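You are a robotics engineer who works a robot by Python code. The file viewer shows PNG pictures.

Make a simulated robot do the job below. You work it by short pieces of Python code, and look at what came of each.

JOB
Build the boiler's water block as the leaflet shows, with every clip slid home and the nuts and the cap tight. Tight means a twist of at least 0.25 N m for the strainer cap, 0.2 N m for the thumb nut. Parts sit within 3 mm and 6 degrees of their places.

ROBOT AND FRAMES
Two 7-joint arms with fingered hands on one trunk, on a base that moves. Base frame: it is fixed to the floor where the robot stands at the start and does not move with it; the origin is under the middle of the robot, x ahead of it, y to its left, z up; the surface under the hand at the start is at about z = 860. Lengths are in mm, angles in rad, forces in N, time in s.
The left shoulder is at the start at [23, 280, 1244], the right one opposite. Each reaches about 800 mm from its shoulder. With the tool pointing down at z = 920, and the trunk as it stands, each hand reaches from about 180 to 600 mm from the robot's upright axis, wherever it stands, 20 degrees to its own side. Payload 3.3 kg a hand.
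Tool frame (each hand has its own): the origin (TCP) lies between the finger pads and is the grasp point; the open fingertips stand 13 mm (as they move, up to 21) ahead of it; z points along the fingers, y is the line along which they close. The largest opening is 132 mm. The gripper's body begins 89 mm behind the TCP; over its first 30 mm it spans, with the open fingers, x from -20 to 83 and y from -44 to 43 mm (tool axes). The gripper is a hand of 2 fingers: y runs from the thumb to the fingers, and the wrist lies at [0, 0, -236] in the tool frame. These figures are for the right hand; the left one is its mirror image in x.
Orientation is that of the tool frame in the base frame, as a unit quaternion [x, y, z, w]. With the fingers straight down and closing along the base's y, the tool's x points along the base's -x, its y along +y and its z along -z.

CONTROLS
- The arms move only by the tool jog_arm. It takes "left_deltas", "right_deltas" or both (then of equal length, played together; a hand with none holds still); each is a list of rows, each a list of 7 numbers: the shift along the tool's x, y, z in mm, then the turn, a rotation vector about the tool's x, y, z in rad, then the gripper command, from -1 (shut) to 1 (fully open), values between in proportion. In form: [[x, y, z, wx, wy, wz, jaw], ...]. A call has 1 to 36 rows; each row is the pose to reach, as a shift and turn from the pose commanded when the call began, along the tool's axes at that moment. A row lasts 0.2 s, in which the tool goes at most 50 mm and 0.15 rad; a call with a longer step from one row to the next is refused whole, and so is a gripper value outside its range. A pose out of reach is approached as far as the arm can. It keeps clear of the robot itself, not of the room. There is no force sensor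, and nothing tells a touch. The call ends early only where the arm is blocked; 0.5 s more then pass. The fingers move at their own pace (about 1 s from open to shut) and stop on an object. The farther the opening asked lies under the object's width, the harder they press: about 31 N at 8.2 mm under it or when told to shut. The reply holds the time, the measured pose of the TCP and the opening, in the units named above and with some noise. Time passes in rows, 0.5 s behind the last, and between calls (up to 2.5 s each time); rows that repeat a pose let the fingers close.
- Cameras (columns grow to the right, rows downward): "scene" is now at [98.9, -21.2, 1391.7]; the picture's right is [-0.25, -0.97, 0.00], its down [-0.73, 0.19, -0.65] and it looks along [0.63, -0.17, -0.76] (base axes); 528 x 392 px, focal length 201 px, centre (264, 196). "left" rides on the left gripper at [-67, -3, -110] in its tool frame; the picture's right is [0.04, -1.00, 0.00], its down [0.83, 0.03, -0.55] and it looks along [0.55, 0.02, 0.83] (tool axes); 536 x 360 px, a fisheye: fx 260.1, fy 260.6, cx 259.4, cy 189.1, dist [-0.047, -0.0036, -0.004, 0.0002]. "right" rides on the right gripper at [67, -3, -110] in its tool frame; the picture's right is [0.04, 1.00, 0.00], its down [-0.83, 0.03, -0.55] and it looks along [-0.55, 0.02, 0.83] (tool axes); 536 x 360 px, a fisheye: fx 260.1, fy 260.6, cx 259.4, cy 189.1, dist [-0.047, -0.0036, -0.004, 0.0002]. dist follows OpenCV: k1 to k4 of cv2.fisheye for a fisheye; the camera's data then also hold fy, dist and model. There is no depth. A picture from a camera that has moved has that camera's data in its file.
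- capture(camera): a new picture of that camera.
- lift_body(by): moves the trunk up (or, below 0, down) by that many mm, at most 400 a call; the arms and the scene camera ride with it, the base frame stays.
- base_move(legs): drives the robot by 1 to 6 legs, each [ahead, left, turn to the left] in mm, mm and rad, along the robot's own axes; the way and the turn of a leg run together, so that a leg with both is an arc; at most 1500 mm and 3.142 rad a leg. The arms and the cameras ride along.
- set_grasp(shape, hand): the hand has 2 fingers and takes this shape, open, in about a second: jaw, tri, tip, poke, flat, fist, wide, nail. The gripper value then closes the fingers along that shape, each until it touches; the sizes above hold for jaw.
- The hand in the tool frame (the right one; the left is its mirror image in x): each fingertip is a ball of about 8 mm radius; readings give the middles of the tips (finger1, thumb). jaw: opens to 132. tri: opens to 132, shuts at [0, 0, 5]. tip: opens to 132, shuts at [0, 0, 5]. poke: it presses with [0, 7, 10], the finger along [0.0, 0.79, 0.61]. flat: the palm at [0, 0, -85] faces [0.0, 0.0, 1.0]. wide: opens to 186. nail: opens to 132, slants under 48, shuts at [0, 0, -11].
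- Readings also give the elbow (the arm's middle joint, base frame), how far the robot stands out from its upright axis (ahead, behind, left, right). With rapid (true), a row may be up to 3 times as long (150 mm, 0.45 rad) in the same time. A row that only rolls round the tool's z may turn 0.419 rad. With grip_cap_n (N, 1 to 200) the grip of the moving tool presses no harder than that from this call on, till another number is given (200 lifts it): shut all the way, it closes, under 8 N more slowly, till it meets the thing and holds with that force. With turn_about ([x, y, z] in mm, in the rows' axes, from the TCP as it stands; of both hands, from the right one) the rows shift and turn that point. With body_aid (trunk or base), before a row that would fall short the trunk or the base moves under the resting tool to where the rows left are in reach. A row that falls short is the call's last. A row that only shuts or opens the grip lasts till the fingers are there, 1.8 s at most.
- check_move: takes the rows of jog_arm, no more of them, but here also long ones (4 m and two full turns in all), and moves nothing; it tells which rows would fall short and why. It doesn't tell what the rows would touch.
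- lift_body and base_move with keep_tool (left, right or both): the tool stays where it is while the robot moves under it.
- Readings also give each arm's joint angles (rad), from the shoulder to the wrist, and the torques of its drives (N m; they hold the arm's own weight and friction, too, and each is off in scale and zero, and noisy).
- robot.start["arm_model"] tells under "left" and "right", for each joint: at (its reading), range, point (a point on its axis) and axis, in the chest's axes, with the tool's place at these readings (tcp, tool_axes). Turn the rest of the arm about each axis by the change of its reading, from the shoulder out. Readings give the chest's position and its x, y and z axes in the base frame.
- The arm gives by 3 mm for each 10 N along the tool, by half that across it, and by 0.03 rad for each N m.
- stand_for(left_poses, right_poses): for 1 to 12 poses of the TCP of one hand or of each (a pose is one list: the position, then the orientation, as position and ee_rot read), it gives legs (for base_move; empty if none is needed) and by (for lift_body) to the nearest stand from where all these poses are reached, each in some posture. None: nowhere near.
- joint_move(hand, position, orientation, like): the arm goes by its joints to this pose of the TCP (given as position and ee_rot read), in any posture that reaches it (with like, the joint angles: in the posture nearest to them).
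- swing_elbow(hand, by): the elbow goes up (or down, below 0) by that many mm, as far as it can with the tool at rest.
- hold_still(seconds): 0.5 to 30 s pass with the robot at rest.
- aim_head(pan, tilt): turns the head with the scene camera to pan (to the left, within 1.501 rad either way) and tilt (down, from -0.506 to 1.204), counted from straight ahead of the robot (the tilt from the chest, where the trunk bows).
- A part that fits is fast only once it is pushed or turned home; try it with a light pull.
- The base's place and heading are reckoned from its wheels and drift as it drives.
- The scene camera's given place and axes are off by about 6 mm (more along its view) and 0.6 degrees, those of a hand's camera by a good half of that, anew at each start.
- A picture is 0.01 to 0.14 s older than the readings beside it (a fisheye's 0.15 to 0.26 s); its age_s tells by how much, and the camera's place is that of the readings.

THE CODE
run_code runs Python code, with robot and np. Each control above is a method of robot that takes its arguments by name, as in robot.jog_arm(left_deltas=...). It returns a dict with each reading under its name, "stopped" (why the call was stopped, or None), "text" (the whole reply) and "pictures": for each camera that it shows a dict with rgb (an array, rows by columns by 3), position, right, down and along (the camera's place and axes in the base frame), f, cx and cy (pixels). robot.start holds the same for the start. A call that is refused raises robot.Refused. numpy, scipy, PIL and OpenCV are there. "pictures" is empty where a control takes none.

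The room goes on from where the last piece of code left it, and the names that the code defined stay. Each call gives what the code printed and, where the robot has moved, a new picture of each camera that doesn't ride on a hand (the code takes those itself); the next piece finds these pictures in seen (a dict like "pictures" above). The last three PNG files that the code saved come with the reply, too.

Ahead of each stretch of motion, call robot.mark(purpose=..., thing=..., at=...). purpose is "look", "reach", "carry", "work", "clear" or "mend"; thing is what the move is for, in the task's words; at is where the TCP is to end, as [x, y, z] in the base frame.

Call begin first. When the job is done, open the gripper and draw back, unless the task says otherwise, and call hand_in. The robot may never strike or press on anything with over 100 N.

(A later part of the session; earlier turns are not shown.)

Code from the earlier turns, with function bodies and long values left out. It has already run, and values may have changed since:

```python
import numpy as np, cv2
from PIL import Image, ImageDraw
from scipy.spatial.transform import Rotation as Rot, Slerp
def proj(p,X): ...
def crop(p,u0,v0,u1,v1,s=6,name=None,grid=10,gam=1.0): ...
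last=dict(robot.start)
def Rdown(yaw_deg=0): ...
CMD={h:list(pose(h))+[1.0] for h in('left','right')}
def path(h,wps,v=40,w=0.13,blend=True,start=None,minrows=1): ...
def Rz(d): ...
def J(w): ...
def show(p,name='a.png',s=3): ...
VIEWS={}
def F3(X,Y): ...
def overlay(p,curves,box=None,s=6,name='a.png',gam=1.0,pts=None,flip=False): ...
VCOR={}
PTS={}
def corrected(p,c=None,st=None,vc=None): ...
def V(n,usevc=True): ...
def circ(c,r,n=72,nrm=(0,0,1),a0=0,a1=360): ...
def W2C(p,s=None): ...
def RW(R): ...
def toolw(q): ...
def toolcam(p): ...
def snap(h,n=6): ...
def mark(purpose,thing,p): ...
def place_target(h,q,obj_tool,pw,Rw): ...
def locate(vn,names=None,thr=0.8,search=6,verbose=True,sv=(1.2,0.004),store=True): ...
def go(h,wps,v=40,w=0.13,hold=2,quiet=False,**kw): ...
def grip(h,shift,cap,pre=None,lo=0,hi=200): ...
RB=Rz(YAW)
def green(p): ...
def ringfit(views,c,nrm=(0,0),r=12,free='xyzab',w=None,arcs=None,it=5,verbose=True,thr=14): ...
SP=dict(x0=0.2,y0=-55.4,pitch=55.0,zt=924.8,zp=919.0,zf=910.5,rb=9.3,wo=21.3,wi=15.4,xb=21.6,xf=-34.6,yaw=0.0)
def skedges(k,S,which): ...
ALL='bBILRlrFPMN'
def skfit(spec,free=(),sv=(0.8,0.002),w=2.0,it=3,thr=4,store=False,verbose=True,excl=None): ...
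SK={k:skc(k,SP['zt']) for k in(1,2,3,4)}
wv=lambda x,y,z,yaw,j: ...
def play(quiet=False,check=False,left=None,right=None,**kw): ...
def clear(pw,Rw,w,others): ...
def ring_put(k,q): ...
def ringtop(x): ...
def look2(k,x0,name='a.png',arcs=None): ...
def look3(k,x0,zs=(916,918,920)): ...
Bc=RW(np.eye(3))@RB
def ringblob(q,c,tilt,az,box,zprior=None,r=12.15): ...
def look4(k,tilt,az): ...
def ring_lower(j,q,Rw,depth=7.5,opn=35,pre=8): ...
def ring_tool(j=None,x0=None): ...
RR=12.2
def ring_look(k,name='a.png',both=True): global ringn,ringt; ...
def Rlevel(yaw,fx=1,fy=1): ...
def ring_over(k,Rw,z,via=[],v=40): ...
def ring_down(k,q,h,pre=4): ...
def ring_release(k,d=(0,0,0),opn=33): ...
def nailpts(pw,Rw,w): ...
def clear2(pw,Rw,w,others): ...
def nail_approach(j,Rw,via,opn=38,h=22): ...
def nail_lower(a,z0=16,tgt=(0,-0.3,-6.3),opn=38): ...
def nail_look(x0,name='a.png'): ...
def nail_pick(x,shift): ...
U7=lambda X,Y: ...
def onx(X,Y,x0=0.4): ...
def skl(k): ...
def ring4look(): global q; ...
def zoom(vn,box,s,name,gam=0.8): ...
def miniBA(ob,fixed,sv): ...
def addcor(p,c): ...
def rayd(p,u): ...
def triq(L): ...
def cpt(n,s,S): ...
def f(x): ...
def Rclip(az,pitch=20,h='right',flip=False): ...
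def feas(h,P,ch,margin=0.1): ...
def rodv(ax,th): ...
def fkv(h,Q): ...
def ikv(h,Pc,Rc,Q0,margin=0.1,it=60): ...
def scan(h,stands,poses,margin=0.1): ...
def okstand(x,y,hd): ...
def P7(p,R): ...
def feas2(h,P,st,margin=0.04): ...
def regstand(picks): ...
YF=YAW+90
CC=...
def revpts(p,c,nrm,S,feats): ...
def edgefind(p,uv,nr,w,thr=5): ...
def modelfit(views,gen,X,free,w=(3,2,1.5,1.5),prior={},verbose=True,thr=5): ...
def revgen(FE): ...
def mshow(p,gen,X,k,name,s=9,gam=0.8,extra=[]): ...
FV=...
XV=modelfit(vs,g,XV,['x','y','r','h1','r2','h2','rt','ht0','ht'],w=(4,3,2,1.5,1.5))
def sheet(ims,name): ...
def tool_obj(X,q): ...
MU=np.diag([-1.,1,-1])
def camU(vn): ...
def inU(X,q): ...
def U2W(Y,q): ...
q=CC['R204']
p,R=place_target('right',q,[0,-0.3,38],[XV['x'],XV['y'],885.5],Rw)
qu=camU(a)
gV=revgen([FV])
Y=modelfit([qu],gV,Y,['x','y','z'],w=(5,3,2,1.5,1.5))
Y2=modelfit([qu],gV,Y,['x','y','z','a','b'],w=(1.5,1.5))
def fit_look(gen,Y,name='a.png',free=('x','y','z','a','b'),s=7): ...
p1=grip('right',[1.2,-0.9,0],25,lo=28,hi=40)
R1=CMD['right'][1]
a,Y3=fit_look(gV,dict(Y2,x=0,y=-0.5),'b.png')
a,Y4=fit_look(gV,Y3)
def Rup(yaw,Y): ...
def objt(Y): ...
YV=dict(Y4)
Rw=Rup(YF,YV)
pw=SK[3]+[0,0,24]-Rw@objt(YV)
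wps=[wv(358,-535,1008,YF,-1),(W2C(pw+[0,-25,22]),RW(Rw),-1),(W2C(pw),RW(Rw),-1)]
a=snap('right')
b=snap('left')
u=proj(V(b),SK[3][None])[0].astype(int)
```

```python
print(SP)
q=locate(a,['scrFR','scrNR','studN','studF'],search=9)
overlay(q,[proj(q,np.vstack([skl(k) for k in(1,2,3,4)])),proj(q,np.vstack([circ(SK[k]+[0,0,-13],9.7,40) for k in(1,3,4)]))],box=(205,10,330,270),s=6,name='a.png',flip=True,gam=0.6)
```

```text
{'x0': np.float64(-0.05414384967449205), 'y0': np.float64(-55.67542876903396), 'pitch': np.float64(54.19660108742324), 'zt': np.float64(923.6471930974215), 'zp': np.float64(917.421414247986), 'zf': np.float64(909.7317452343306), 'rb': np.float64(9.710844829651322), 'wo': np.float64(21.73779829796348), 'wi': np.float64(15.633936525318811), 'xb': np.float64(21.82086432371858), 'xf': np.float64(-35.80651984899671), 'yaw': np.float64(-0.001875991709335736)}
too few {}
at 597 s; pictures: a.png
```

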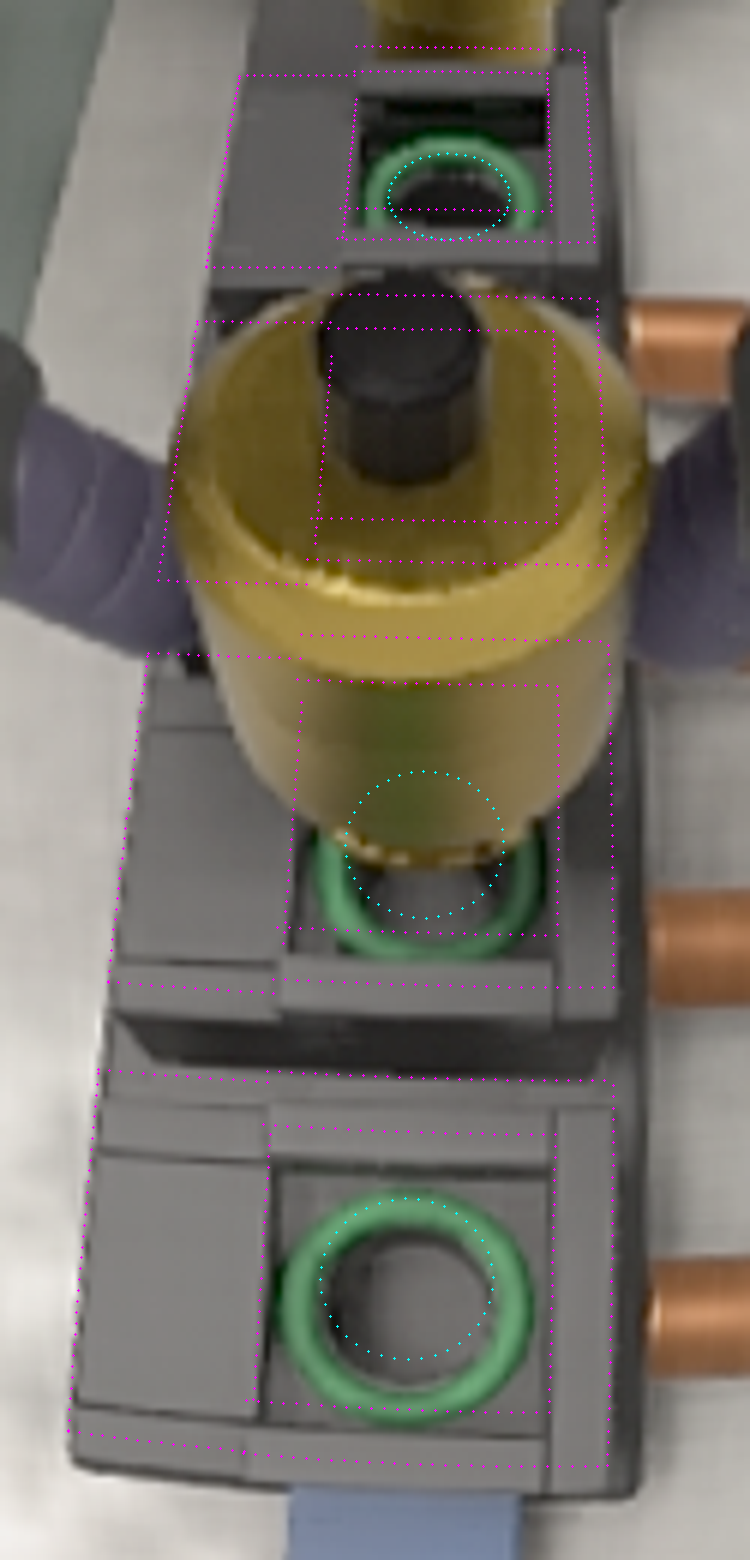

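```python
def hullmask(q,bodies):
    m=np.zeros((360,536),np.uint8)
    for c,rs in bodies:
        P=np.vstack([circ(np.array(c)+[0,0,h],r,24) for r,h in rs]);cv2.fillConvexPoly(m,cv2.convexHull(proj(q,P).astype(np.int32)),1)
    return m
SHAPE={'V':[(14,0),(18,12),(18,52),(6,66)],'R':[(14,0),(15.5,12),(15.5,61)],'S':[(14,0),(14,12),(12.5,47),(7,56)],'B':[(14,0),(25,12),(25,57)]}
PLACED={}
def skreg(a,held=None,ks=(1,2,3,4),init=None,sv=(1.5,0.004),coarse=True):
    if init is not None: VCOR[a]=np.array(init,float)
    VCOR.setdefault(a,np.zeros(6));q=V(a)
    B=[(SK[k]+[0,0,-9.5],SHAPE[n]) for n,k in PLACED.items()]
    if held is not None: B.append((held[0](q),SHAPE[held[1]]))
    m=hullmask(q,B);im=VIEWS[a]['rgb'].astype(float);m|=((im[...,2]-im[...,1]>7)&(im[...,0]-im[...,1]>2)).astype(np.uint8)|(green(VIEWS[a])>18).astype(np.uint8)
    m=cv2.dilate(m,np.ones((5,5)));ex=lambda v,uv:m[np.clip(uv[:,1].round().astype(int),0,359),np.clip(uv[:,0].round().astype(int),0,535)]>0
    if coarse:
        E=[skedges(k,SP,ALL) for k in ks];P=np.vstack([e[0] for e in E]);T=np.vstack([e[1] for e in E])
        g=cv2.GaussianBlur(np.log(im.mean(2)+12).astype(np.float32),(0,0),0.7);gx=cv2.Sobel(g,cv2.CV_32F,1,0);gy=cv2.Sobel(g,cv2.CV_32F,0,1);best=(-1,)
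        uv0=proj(q,P);keep=(uv0[:,0]>10)&(uv0[:,0]<526)&(uv0[:,1]>10)&(uv0[:,1]<350)&~ex(a,uv0);P=P[keep];T=T[keep];t2=proj(q,P+.2*T)-uv0[keep];nr=np.c_[t2[:,1],-t2[:,0]];nr/=np.linalg.norm(nr,axis=1)[:,None]
        v0=VCOR[a].copy()
        for dx in np.arange(-5,5.1,.5):
            for dy in np.arange(-5,5.1,.5):
                vc=v0+np.r_[RB@[dx,dy,0],0,0,0];uv=proj(corrected(VIEWS[a],vc=vc),P).astype(np.float32)
                s=np.sqrt(np.abs(cv2.remap(gx,uv[None,:,0],uv[None,:,1],1)[0]*nr[:,0]+cv2.remap(gy,uv[None,:,0],uv[None,:,1],1)[0]*nr[:,1])).mean()
                if s>best[0]: best=(s,vc)
        VCOR[a]=best[1]
    skfit({a:[(k,ALL) for k in ks]},sv=sv,w=2.5,it=5,store=True,excl=ex);return V(a)
q=skreg(a,(lambda q:U2W(YV,q)[0],'V'))
for n,u in(('scrNR',(564,1050)),('scrFR',(1079,1070)),('studN',(698,120)),('studF',(1003,122))): print(n,(proj(q,PTS[n][None])[0]-F3(*u)).round(1))
qu=camU(a);Y5=modelfit([qu],gV,YV,['x','y','z','a','b'],w=(3,2,1.5,1.5))
c,n=U2W(Y5,q);print('flange',((c-SK[3])@RB).round(2),(n@RB).round(3))
cw=c.copy();ql=skreg(b,(lambda q:cw,'V'),init=VCOR['L202'])
overlay(q,[proj(q,np.vstack([skl(k) for k in(1,2,3,4)])),proj(q,np.vstack([circ(SK[k]+[0,0,-13.9],9.7,40) for k in(1,3,4)]))],box=(205,10,330,270),s=6,name='a.png',flip=True,gam=0.6)
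FL=[('s','r',14,50),('c','r','h1',-80,80),('s','rs',-14,-7),('c','rf',1.2,60,110),('c','rf',1.2,250,300),('c','rs','hs',-60,60),('c','r','h1',100,130),('c','r','h1',230,260)]
XW=dict(Y5);XW.update(x=c[0],y=c[1],z=c[2],a=n[0],b=n[1],rs=8.7,rf=14,hs=-15)
uv=proj(ql,revgen([FL])(ql,XW,0)[0]);overlay(ql,[uv,proj(ql,np.vstack([skl(k)[::2] for k in(2,3,4)]))],box=(u[0]-50 if 0 else 215,265,315,350),s=14,name='b.png',flip=True,gam=0.7)
```

```text
{}
R208 [-0.3  2.9  0.1] [ 2.8 -4.9  0.6] n 125
med px 0.35
scrNR [ 0.4 -0.6]
scrFR [-0. -1.]
studN [0.3 0.7]
studF [-0.6 -0.1]
{'x': -0.56, 'y': 0.52, 'z': -37.1, 'a': -0.022, 'b': 0.014} n [155] med 0.45
flange [ 0.22  1.41 23.66] [-0.004 -0.028  1.   ]
{}
L209 [3.3 3.3 0.9] [ 5.4  5.4 -0.3] n 186
med px 0.22
at 597 s; pictures: a.png, b.png
```

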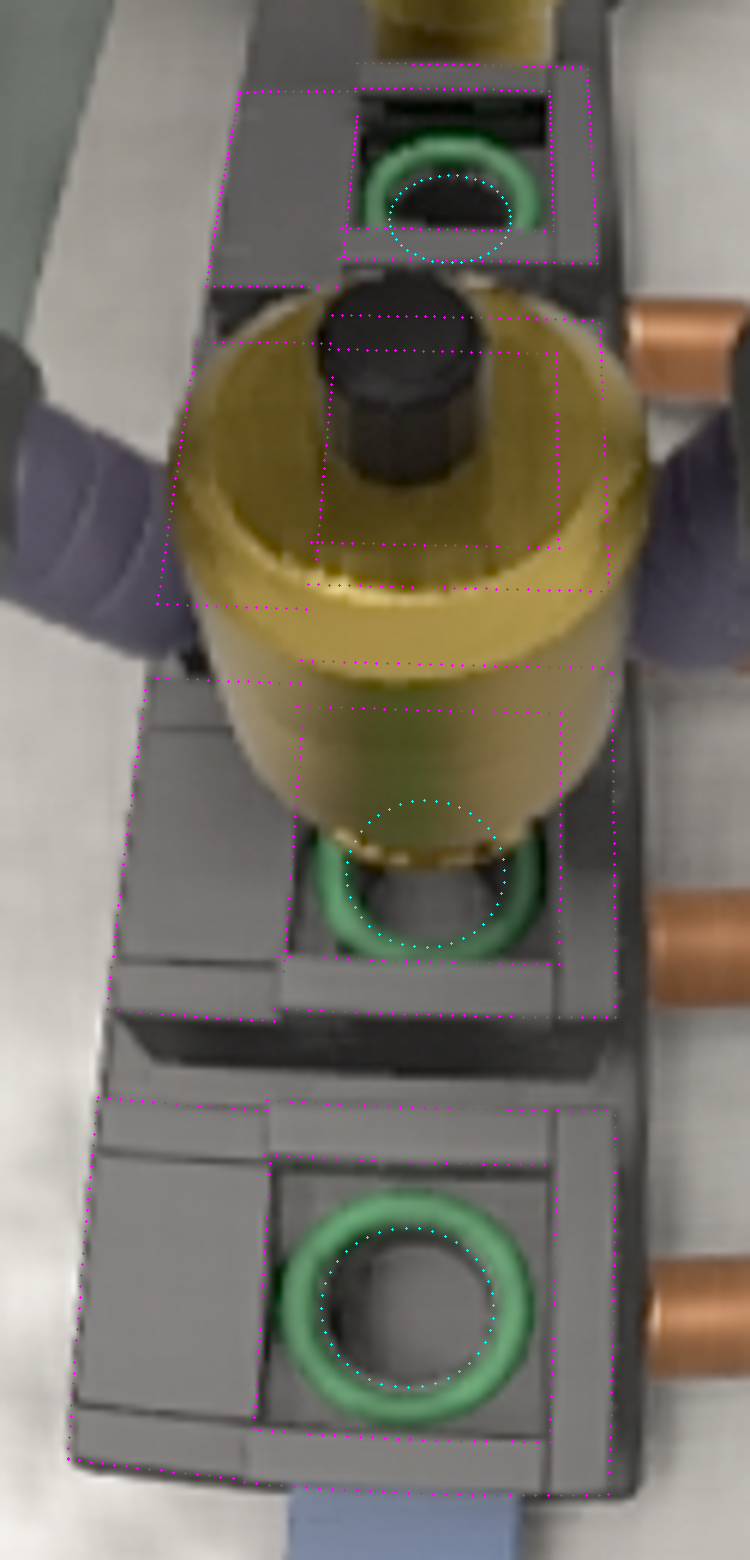

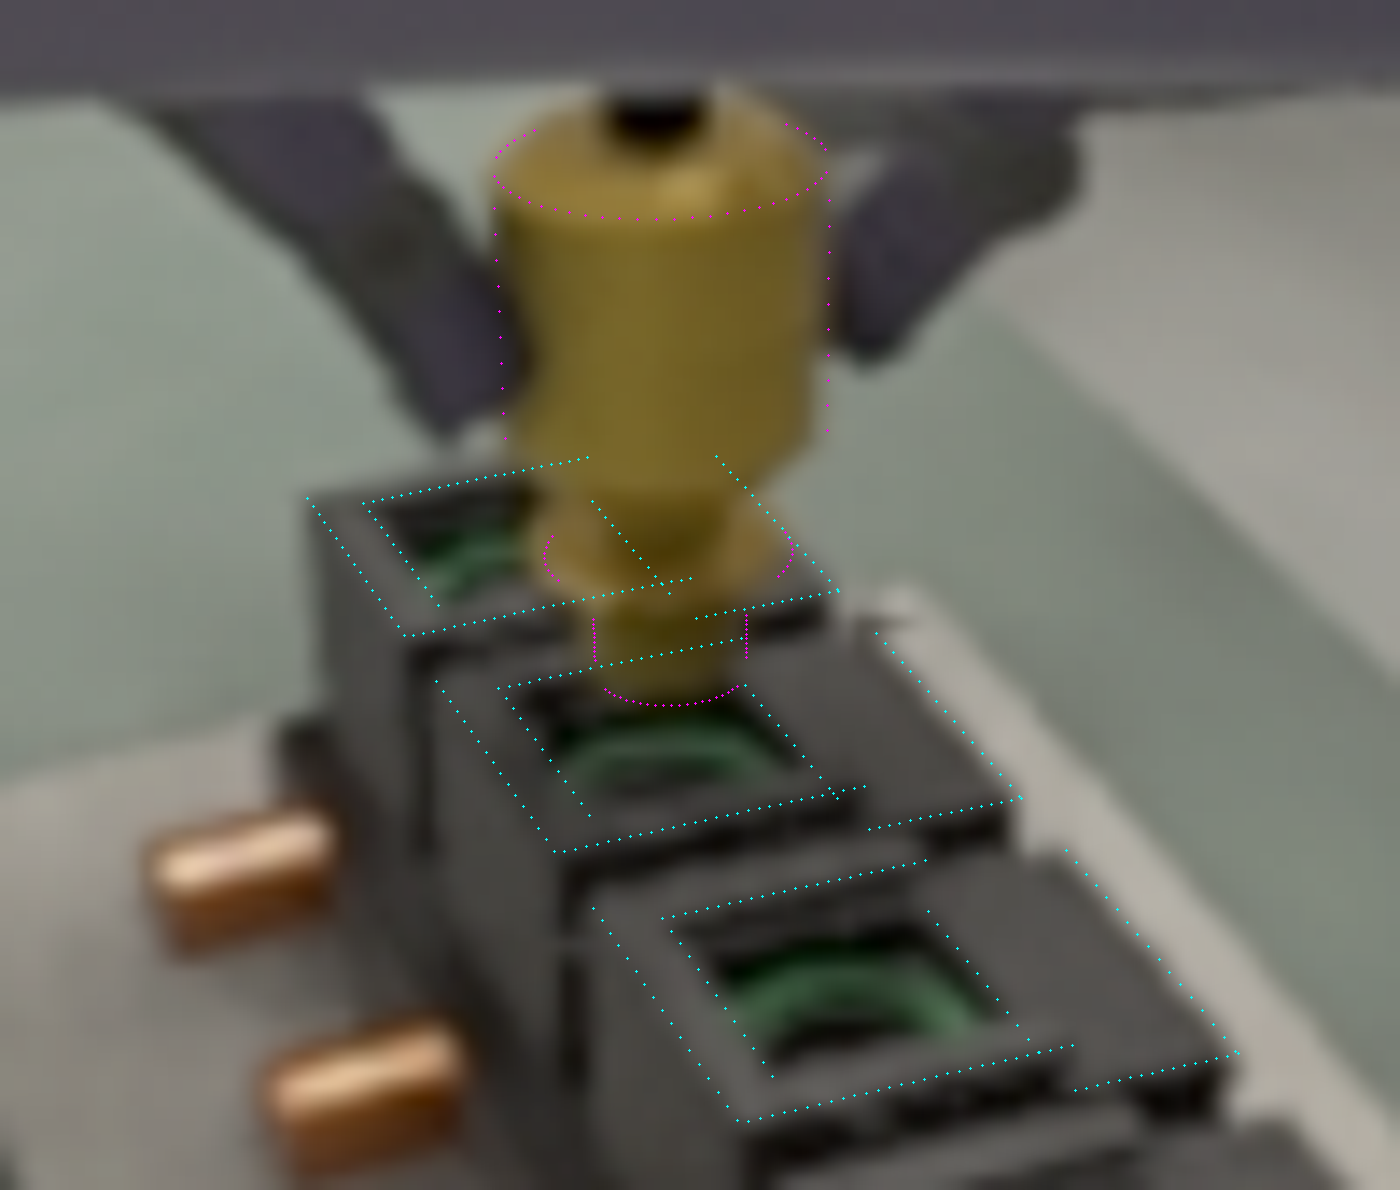

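```python
FVb=[('c','r','h1',-100,100),('c','rt','ht',100,260),('c','rt','ht0',-80,80),('s','r','h0','h1'),('c','rf','hf',-36,36)]
gV=revgen([FVb]);Y=dict(Y2,rf=14.0,hf=0.8)
Ya=modelfit([camU('R205')],gV,dict(Y,a=-0.002,b=0.007),['x','y','z','rf'],w=(2,1.5,1.5))
for vn in('R206','R207','R208'): Yb=modelfit([camU(vn)],gV,dict(YV,rf=Ya['rf'],hf=0.8),['x','y','z','a','b'],w=(2,1.5,1.5));c,n=U2W(Yb,q);print(vn,((c-SK[3])@RB).round(2),(n@RB).round(3))
FL=[('s','r',14,24),('s','r',40,50),('c','r','h1',-70,70),('s','rs',-14,-7),('c','rfl',1.2,66,114),('c','rfl',1.2,246,294),('c','rs','hs',-50,50),('c','r','h1',100,130),('c','r','h1',230,260)]
gJ=revgen([FVb,FL]);XW=dict(Yb);XW.update(x=c[0],y=c[1],z=c[2],a=n[0],b=n[1],rs=8.7,rfl=14,hs=-15)
XL=modelfit([ql],revgen([FL]),XW,['x','y','rs','rfl','hs'],w=(2,1.5,1.5),prior={'y':(c[1],0.3)},thr=3);print('left',((np.array([XL['x'],XL['y'],XL['z']])-SK[3])@RB).round(2))
XJ=modelfit([q,ql],gJ,XL,['x','y','z','a','b','rs','rfl','hs'],w=(2,1.5,1.5),thr=3);print('joint',((np.array([XJ['x'],XJ['y'],XJ['z']])-SK[3])@RB).round(2),(np.array([XJ['a'],XJ['b'],1])@RB).round(3))
sheet([mshow(q,gJ,XJ,0,None,s=7),mshow(ql,gJ,XJ,1,None,s=13)],'a.png');Image.open('a.png').save('a.png')
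x=ringfit([q],SK[3]+[0,0,-11.8],free='xy',r=RR,arcs=None);print(((x[:3]-SK[3])@RB).round(2))
```

```text
{'x': -1.0, 'y': -1.64, 'z': -38.87, 'rf': 13.95} n [121] med 0.18
{'x': -1.0, 'y': -0.24, 'z': -37.3, 'a': -0.003, 'b': 0.012} n [118] med 0.23
R206 [ 0.97  0.97 23.45] [-0.002 -0.009  1.   ]
{'x': -1.08, 'y': 0.18, 'z': -37.5, 'a': -0.007, 'b': 0.019} n [120] med 0.2
R207 [ 0.55  0.9  23.25] [-0.009 -0.013  1.   ]
{'x': -1.12, 'y': 0.03, 'z': -37.8, 'a': -0.009, 'b': 0.025} n [116] med 0.26
R208 [ 0.7   0.85 22.95] [-0.016 -0.015  1.   ]
{'x': 325.21, 'y': -198.18, 'rs': 9.5, 'rfl': 15.19, 'hs': -13.83} n [129] med 0.24
left [ 0.42 -0.52 22.95]
{'x': 325.81, 'y': -197.03, 'z': 946.97, 'a': -0.02, 'b': -0.012, 'rs': 9.42, 'rfl': 15.08, 'hs': -13.52} n [119, 130] med 0.27
joint [ 0.77  0.72 23.33] [-0.017 -0.016  1.   ]
ring [ 325.56 -196.96  911.85   12.2 ] [0. 0.] tilt 0.0 n [33] med 0.33
[  0.5    0.74 -11.8 ]
at 597 s; pictures: a.png
```

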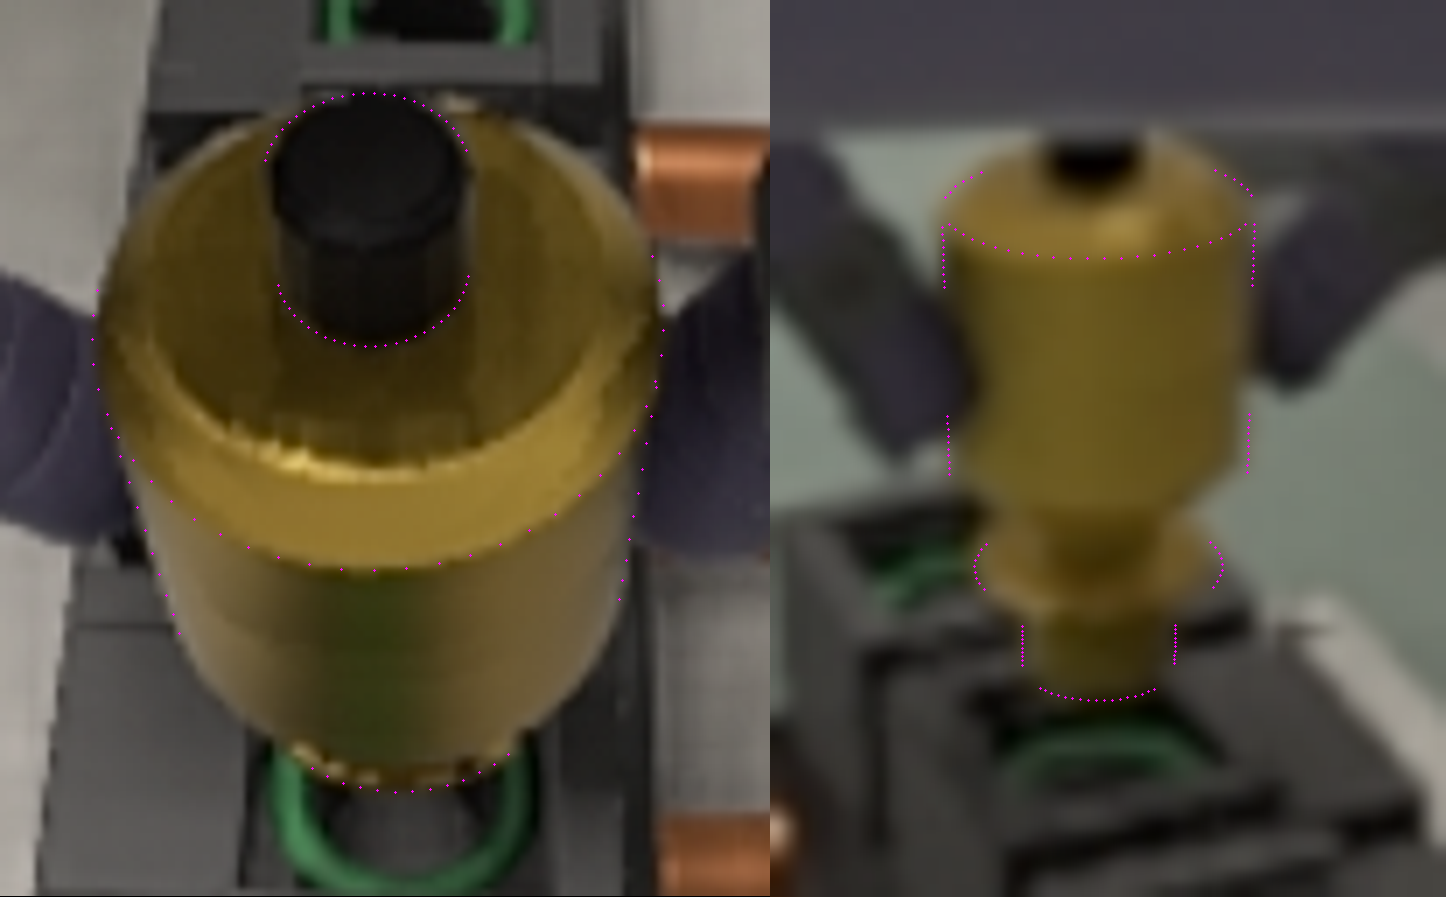

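```python
def fit_move(q,c,n,k,h,d=(0,0),yaw=0):
    """move so that the fitting (base c, axis n in the world, seen in q) stands upright at height h over socket k"""
    tp,tR=toolw(q);ct=tR.T@(c-tp);n=np.array(n)/np.linalg.norm(n);Rw=Rz(yaw)@Rot.from_rotvec(np.cross(n,[0,0,1.])).as_matrix()@tR
    return place_target('right',q,ct,SK[k]+RB@[d[0],d[1],h],Rw)
def fit_check(k,name,gen,Y,FLk,Lfree=('x','y'),prior=None):
    global q,ql,Yn,c,n
    a=snap('right');b=snap('left');q=skreg(a,(lambda q:U2W(Y,q)[0],name),init=VCOR[LASTR[0]]);LASTR[0]=a
    Yn=modelfit([camU(a)],gen,Y,['x','y','z','a','b'],w=(2,1.5,1.5))
    for nm,YY in(('kept',Y),('new',Yn)): c,n=U2W(YY,q);print(nm,((c-SK[k])@RB).round(2),(n/n[2]@RB).round(3))
    ql=skreg(b,(lambda q_:c,name),init=VCOR['L209'],coarse=True)
    XW=dict(Yn);XW.update(x=c[0],y=c[1],z=c[2],a=n[0]/n[2],b=n[1]/n[2]);gl=revgen([FLk])
    uv=proj(ql,gl(ql,XW,0)[0]);u=proj(ql,SK[k][None])[0].astype(int)
    i2=overlay(ql,[uv,proj(ql,skl(k)[::2])],box=(u[0]-30,u[1]-22,u[0]+30,min(360,u[1]+50)),s=13,name=None,flip=True,gam=0.7)
    i1=overlay(q,[proj(q,gen(q,XW,0)[0]),proj(q,skl(k))],box=(205,70,320,230),s=6,name=None,flip=True,gam=0.7)
    sheet([i1,i2],'a.png');Image.open('a.png').copy().save('b.png')
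LASTR=['R208']
YV=dict(Yb,x=-1.1,y=0.1,z=-37.6,a=-0.007,b=0.021,rs=8.6,rfl=14,hs=-14)
c,n=U2W(YV,q);print((c-SK[3])@RB,n@RB)
p,R=fit_move(q,c,n,3,7.0,(0.1,0.1))
go('right',[(p,R,-1)],v=7,w=0.02,hold=2)
fit_check(3,'V',gV,YV,FL)
```

```text
[ 0.632  0.874 23.151] [-0.011 -0.013  1.   ]
t=598.4 stopped=None
 right p=[ 325.2 -195.7  969.1] err=[-1.6  0.8  0. ] rot_err=[ 0.    -0.002  0.002] w=30.6 q=[ 1.54  0.06 -1.93  1.78 -1.23 -0.08  0.02]
pic-reading [ 1.4 -3.   1.4]
R210
pic-reading [-1.3  1.  -2. ]
L211
{}
R210 [ 1.4  0.7 -0.4] [-0.6  0.5 -1.7] n 151
med px 0.21
{'x': -1.39, 'y': 0.34, 'z': -37.49, 'a': -0.008, 'b': 0.007} n [119] med 0.33
kept [ 0.17 -0.18  8.13] [0.006 0.004 1.   ]
new [-0.06 -0.47  8.25] [0.02  0.003 1.   ]
{}
L211 [4.3 2.8 0.7] [ 5.9  6.5 -2.2] n 163
med px 0.26
at 598 s; pictures: scene, a.png, b.png
```

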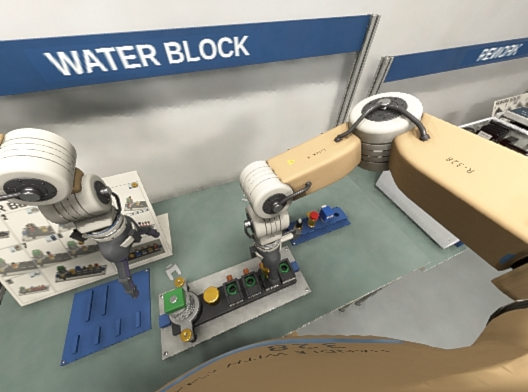

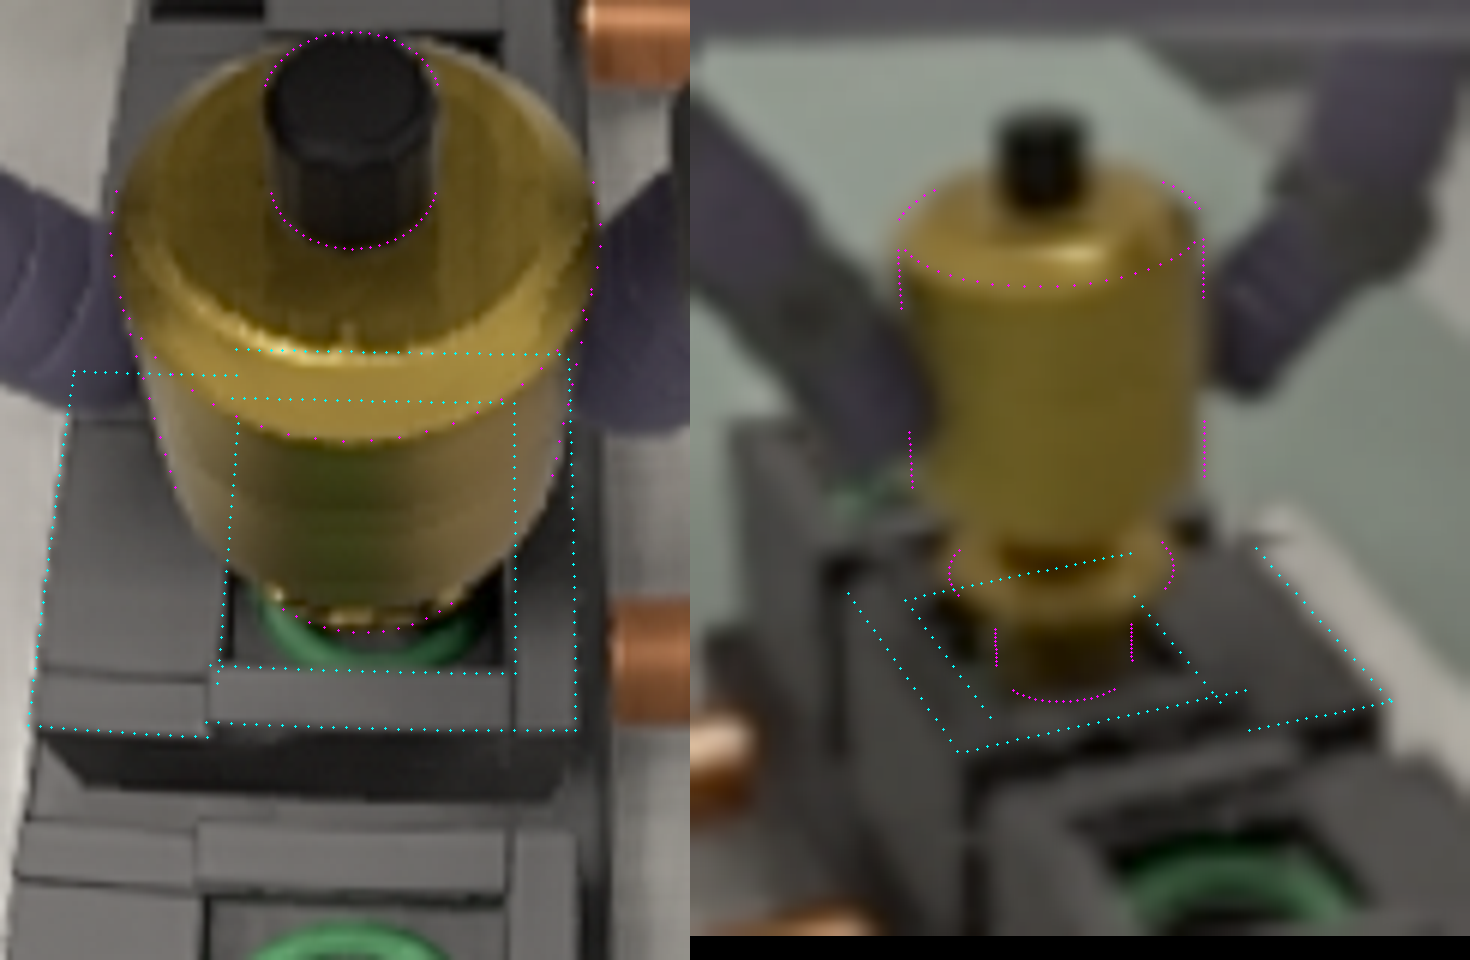

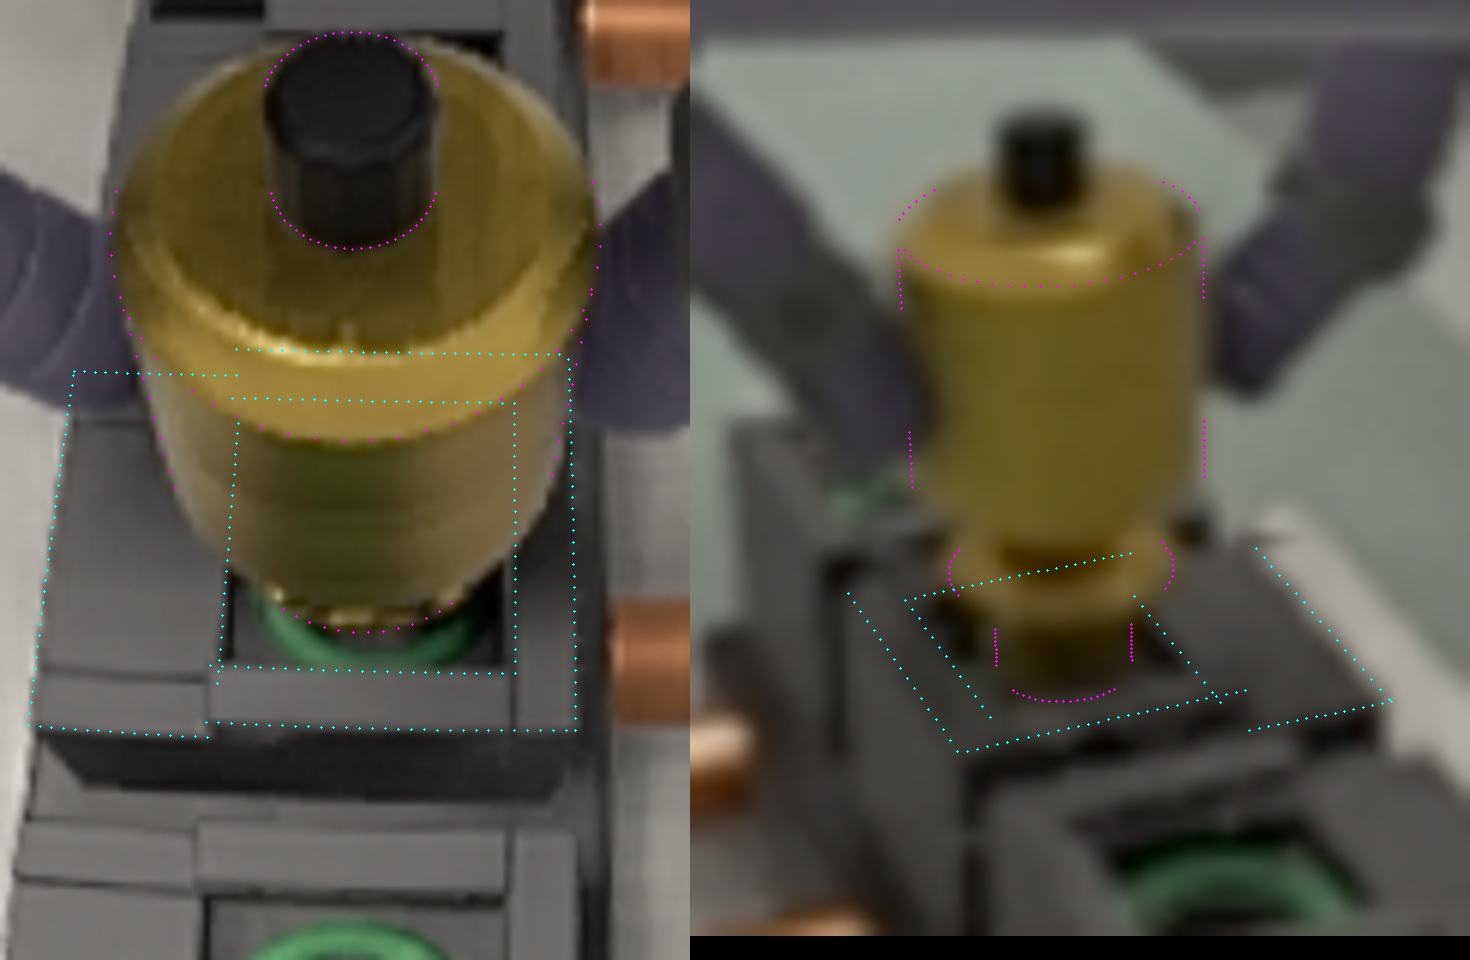

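```python
def fit_check(k,name,gen,Y,FLk,img='a.png'):
    global q,ql,Yn,c,n
    a=snap('right');b=snap('left');q=skreg(a,(lambda q:U2W(Y,q)[0],name),init=VCOR[LASTR[0]]);LASTR[0]=a
    Yn=modelfit([camU(a)],gen,Y,['x','y','z','a','b'],w=(2,1.5,1.5))
    for nm,YY in(('kept',Y),('new',Yn)): c,n=U2W(YY,q);print(nm,((c-SK[k])@RB).round(2),(n/n[2]@RB).round(3))
    ql=skreg(b,(lambda q_:c,name),init=VCOR['L209'],coarse=True)
    XW=dict(Yn);XW.update(x=c[0],y=c[1],z=c[2],a=n[0]/n[2],b=n[1]/n[2]);gl=revgen([FLk])
    uv=proj(ql,gl(ql,XW,0)[0]);u=proj(ql,SK[k][None])[0].astype(int)
    i2=overlay(ql,[uv,proj(ql,skl(k)[::2])],box=(u[0]-34,u[1]-22,u[0]+34,min(360,u[1]+60)),s=11,name=None,flip=True,gam=0.7)
    i1=overlay(q,[proj(q,gen(q,XW,0)[0]),proj(q,skl(k))],box=(205,70,320,230),s=6,name=None,flip=True,gam=0.7)
    sheet([i1,i2],img);return (c-SK[k])@RB
def sheet(ims,name):
    im=Image.new('RGB',(sum(i.width for i in ims),max(i.height for i in ims)));x=0
    for t in ims: im.paste(t,(x,0));x+=t.width
    im.save(name)
p1,R1,_=CMD['right'];p1=p1+Bc@[0,0.3,0]
play(right=[[p1-[0,0,z],R1,-1] for z in(2,5,8,11,13,13,13)])
e=fit_check(3,'V',gV,YV,FL,'c.png')
if e[2]<-3.3:
    mark('work','air vent',p1-[0,0,21])
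    play(right=[[p1-[0,0,z],R1,-1] for z in(15.5,18,20,21,21,21)])
    e=fit_check(3,'V',gV,YV,FL,'d.png')
```

```text
t=599.9 stopped=None
 right p=[ 326.8 -198.   956.3] err=[-0.  -1.8  0.2] rot_err=[ 0.003 -0.003 -0.001] w=30.6 q=[ 1.51  0.05 -1.95  1.75 -1.21 -0.11 -0.  ]
pic-reading [-0.7  0.2  0.8]
R212
pic-reading [-1.3  1.  -2. ]
L213
{}
R212 [0.5 1.2 0.1] [-0.4  0.2  0.1] n 165
med px 0.26
{'x': -0.96, 'y': -0.07, 'z': -37.86, 'a': -0.016, 'b': 0.016} n [116] med 0.29
kept [-0.18 -0.35 -4.43] [0.005 0.002 1.   ]
new [-0.02 -0.21 -4.69] [ 0.011 -0.007  1.   ]
{}
L213 [4.1 3.2 0.6] [ 4.2  5.7 -2.7] n 128
med px 0.25
t=601.2 stopped=None
 right p=[ 327.  -196.5  950.9] err=[ 0.2 -0.3  2.8] rot_err=[ 0.    -0.005 -0.001] w=30.6 q=[ 1.5   0.04 -1.96  1.73 -1.21 -0.12 -0.02]
pic-reading [ 0.5 -1.3 -0.1]
R214
pic-reading [-1.3  1.  -2. ]
L215
{}
R214 [-0.4  1.1  0. ] [ 1.1  0.  -0.8] n 167
med px 0.27
{'x': -2.19, 'y': 0.05, 'z': -37.33, 'a': 0.004, 'b': 0.017} n [118] med 0.31
kept [ -0.22   0.47 -10.28] [0.003 0.002 1.   ]
new [-0.16 -0.61 -9.99] [0.007 0.013 1.   ]
{}
L215 [4.  3.6 0.9] [ 4.5  6.  -0.9] n 128
med px 0.21
at 601 s; pictures: scene, c.png, d.png
```

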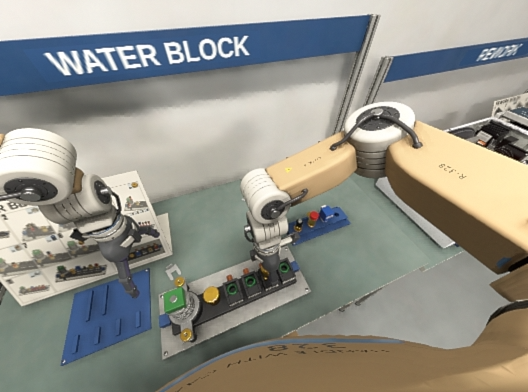

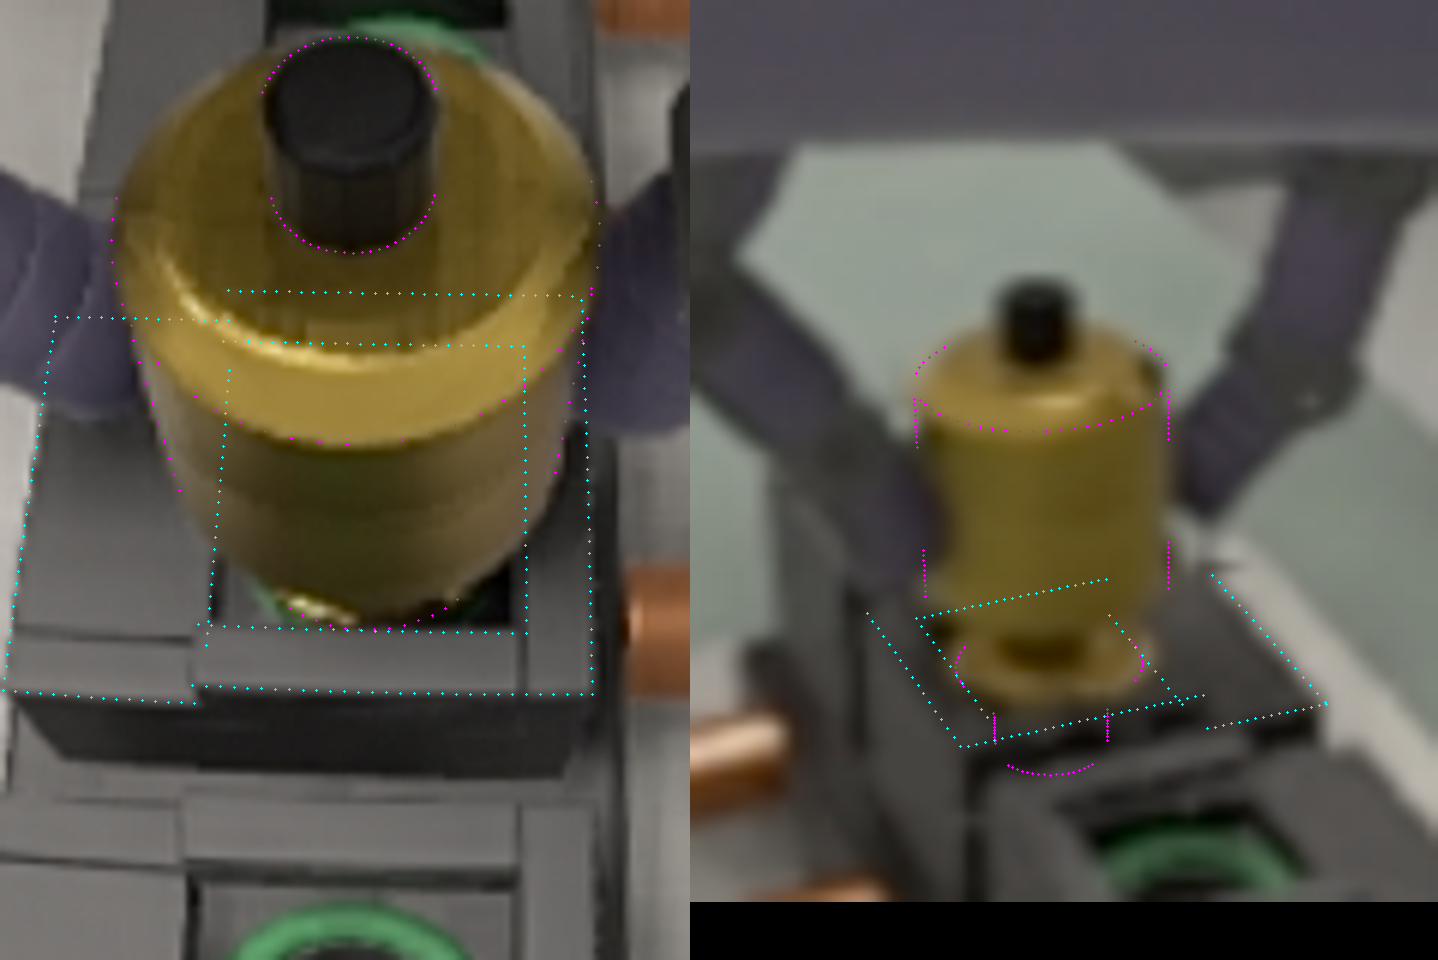

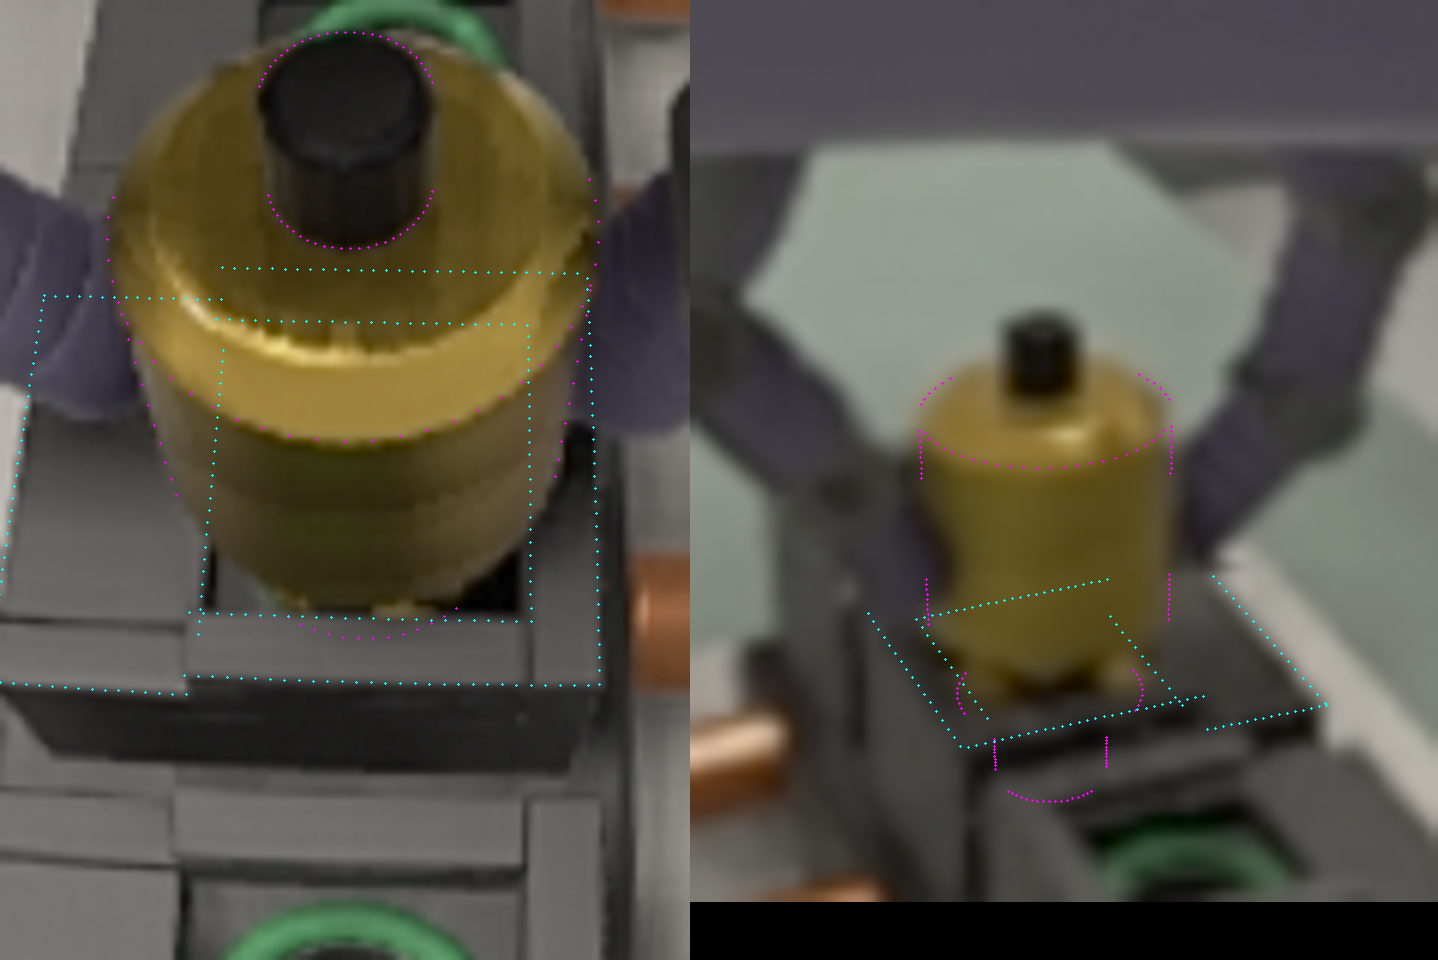

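```python
play(right=[[p1-[0,0,z],R1,-1] for z in(23,24,24,24)])
a=snap('right');q=skreg(a,(lambda q:U2W(YV,q)[0],'V'),init=VCOR[LASTR[0]]);Yn=modelfit([camU(a)],gV,YV,['x','y','z','a','b'],w=(2,1.5,1.5));c,n=U2W(Yn,q);print('pressed',((c-SK[3])@RB).round(2),(n/n[2]@RB).round(3))
mark('clear','air vent',p1+[0,0,40])
play(right=[[p1-[0,0,20],R1,-1],[p1-[0,0,19],R1,J(50)],[p1-[0,0,19],R1,J(50)]])
e=fit_check(3,'V',gV,Yn,FL,'a.png')
```

```text
t=602.1 stopped=None
 right p=[ 326.  -196.1  949.8] err=[-0.8  0.1  4.7] rot_err=[ 0.002 -0.004 -0.001] w=31.0 q=[ 1.49  0.05 -1.96  1.73 -1.2  -0.12 -0.02]
pic-reading [ 0.7 -2.   0.1]
R216
{}
R216 [ 0.8  1.4 -0.1] [-0.2  1.9 -0.3] n 165
med px 0.25
{'x': -0.74, 'y': -0.09, 'z': -36.08, 'a': -0.028, 'b': 0.019} n [119] med 0.29
pressed [ -0.17   1.05 -10.04] [ 0.008 -0.018  1.   ]
t=603.2 stopped=None
 right p=[ 327.3 -198.4  950.3] err=[ 0.5 -2.2  0.2] rot_err=[-0.001 -0.001 -0.001] w=50.5 q=[ 1.49  0.04 -1.96  1.73 -1.2  -0.11 -0.02]
pic-reading [ 0.7  0.  -0.5]
R217
pic-reading [-1.3  1.1 -2. ]
L218
{}
R217 [-0.1  2.3 -0.1] [ 0.3  0.5 -1.2] n 165
med px 0.26
{'x': -0.29, 'y': 0.27, 'z': -36.04, 'a': -0.035, 'b': 0.029} n [120] med 0.3
kept [ 0.55  0.81 -9.74] [ 0.009 -0.017  1.   ]
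new [ 0.19  1.26 -9.7 ] [-0.001 -0.024  1.   ]
{}
L218 [4.  3.6 0.9] [ 5.4  6.6 -0.4] n 125
med px 0.2
at 603 s; pictures: scene, a.png
```

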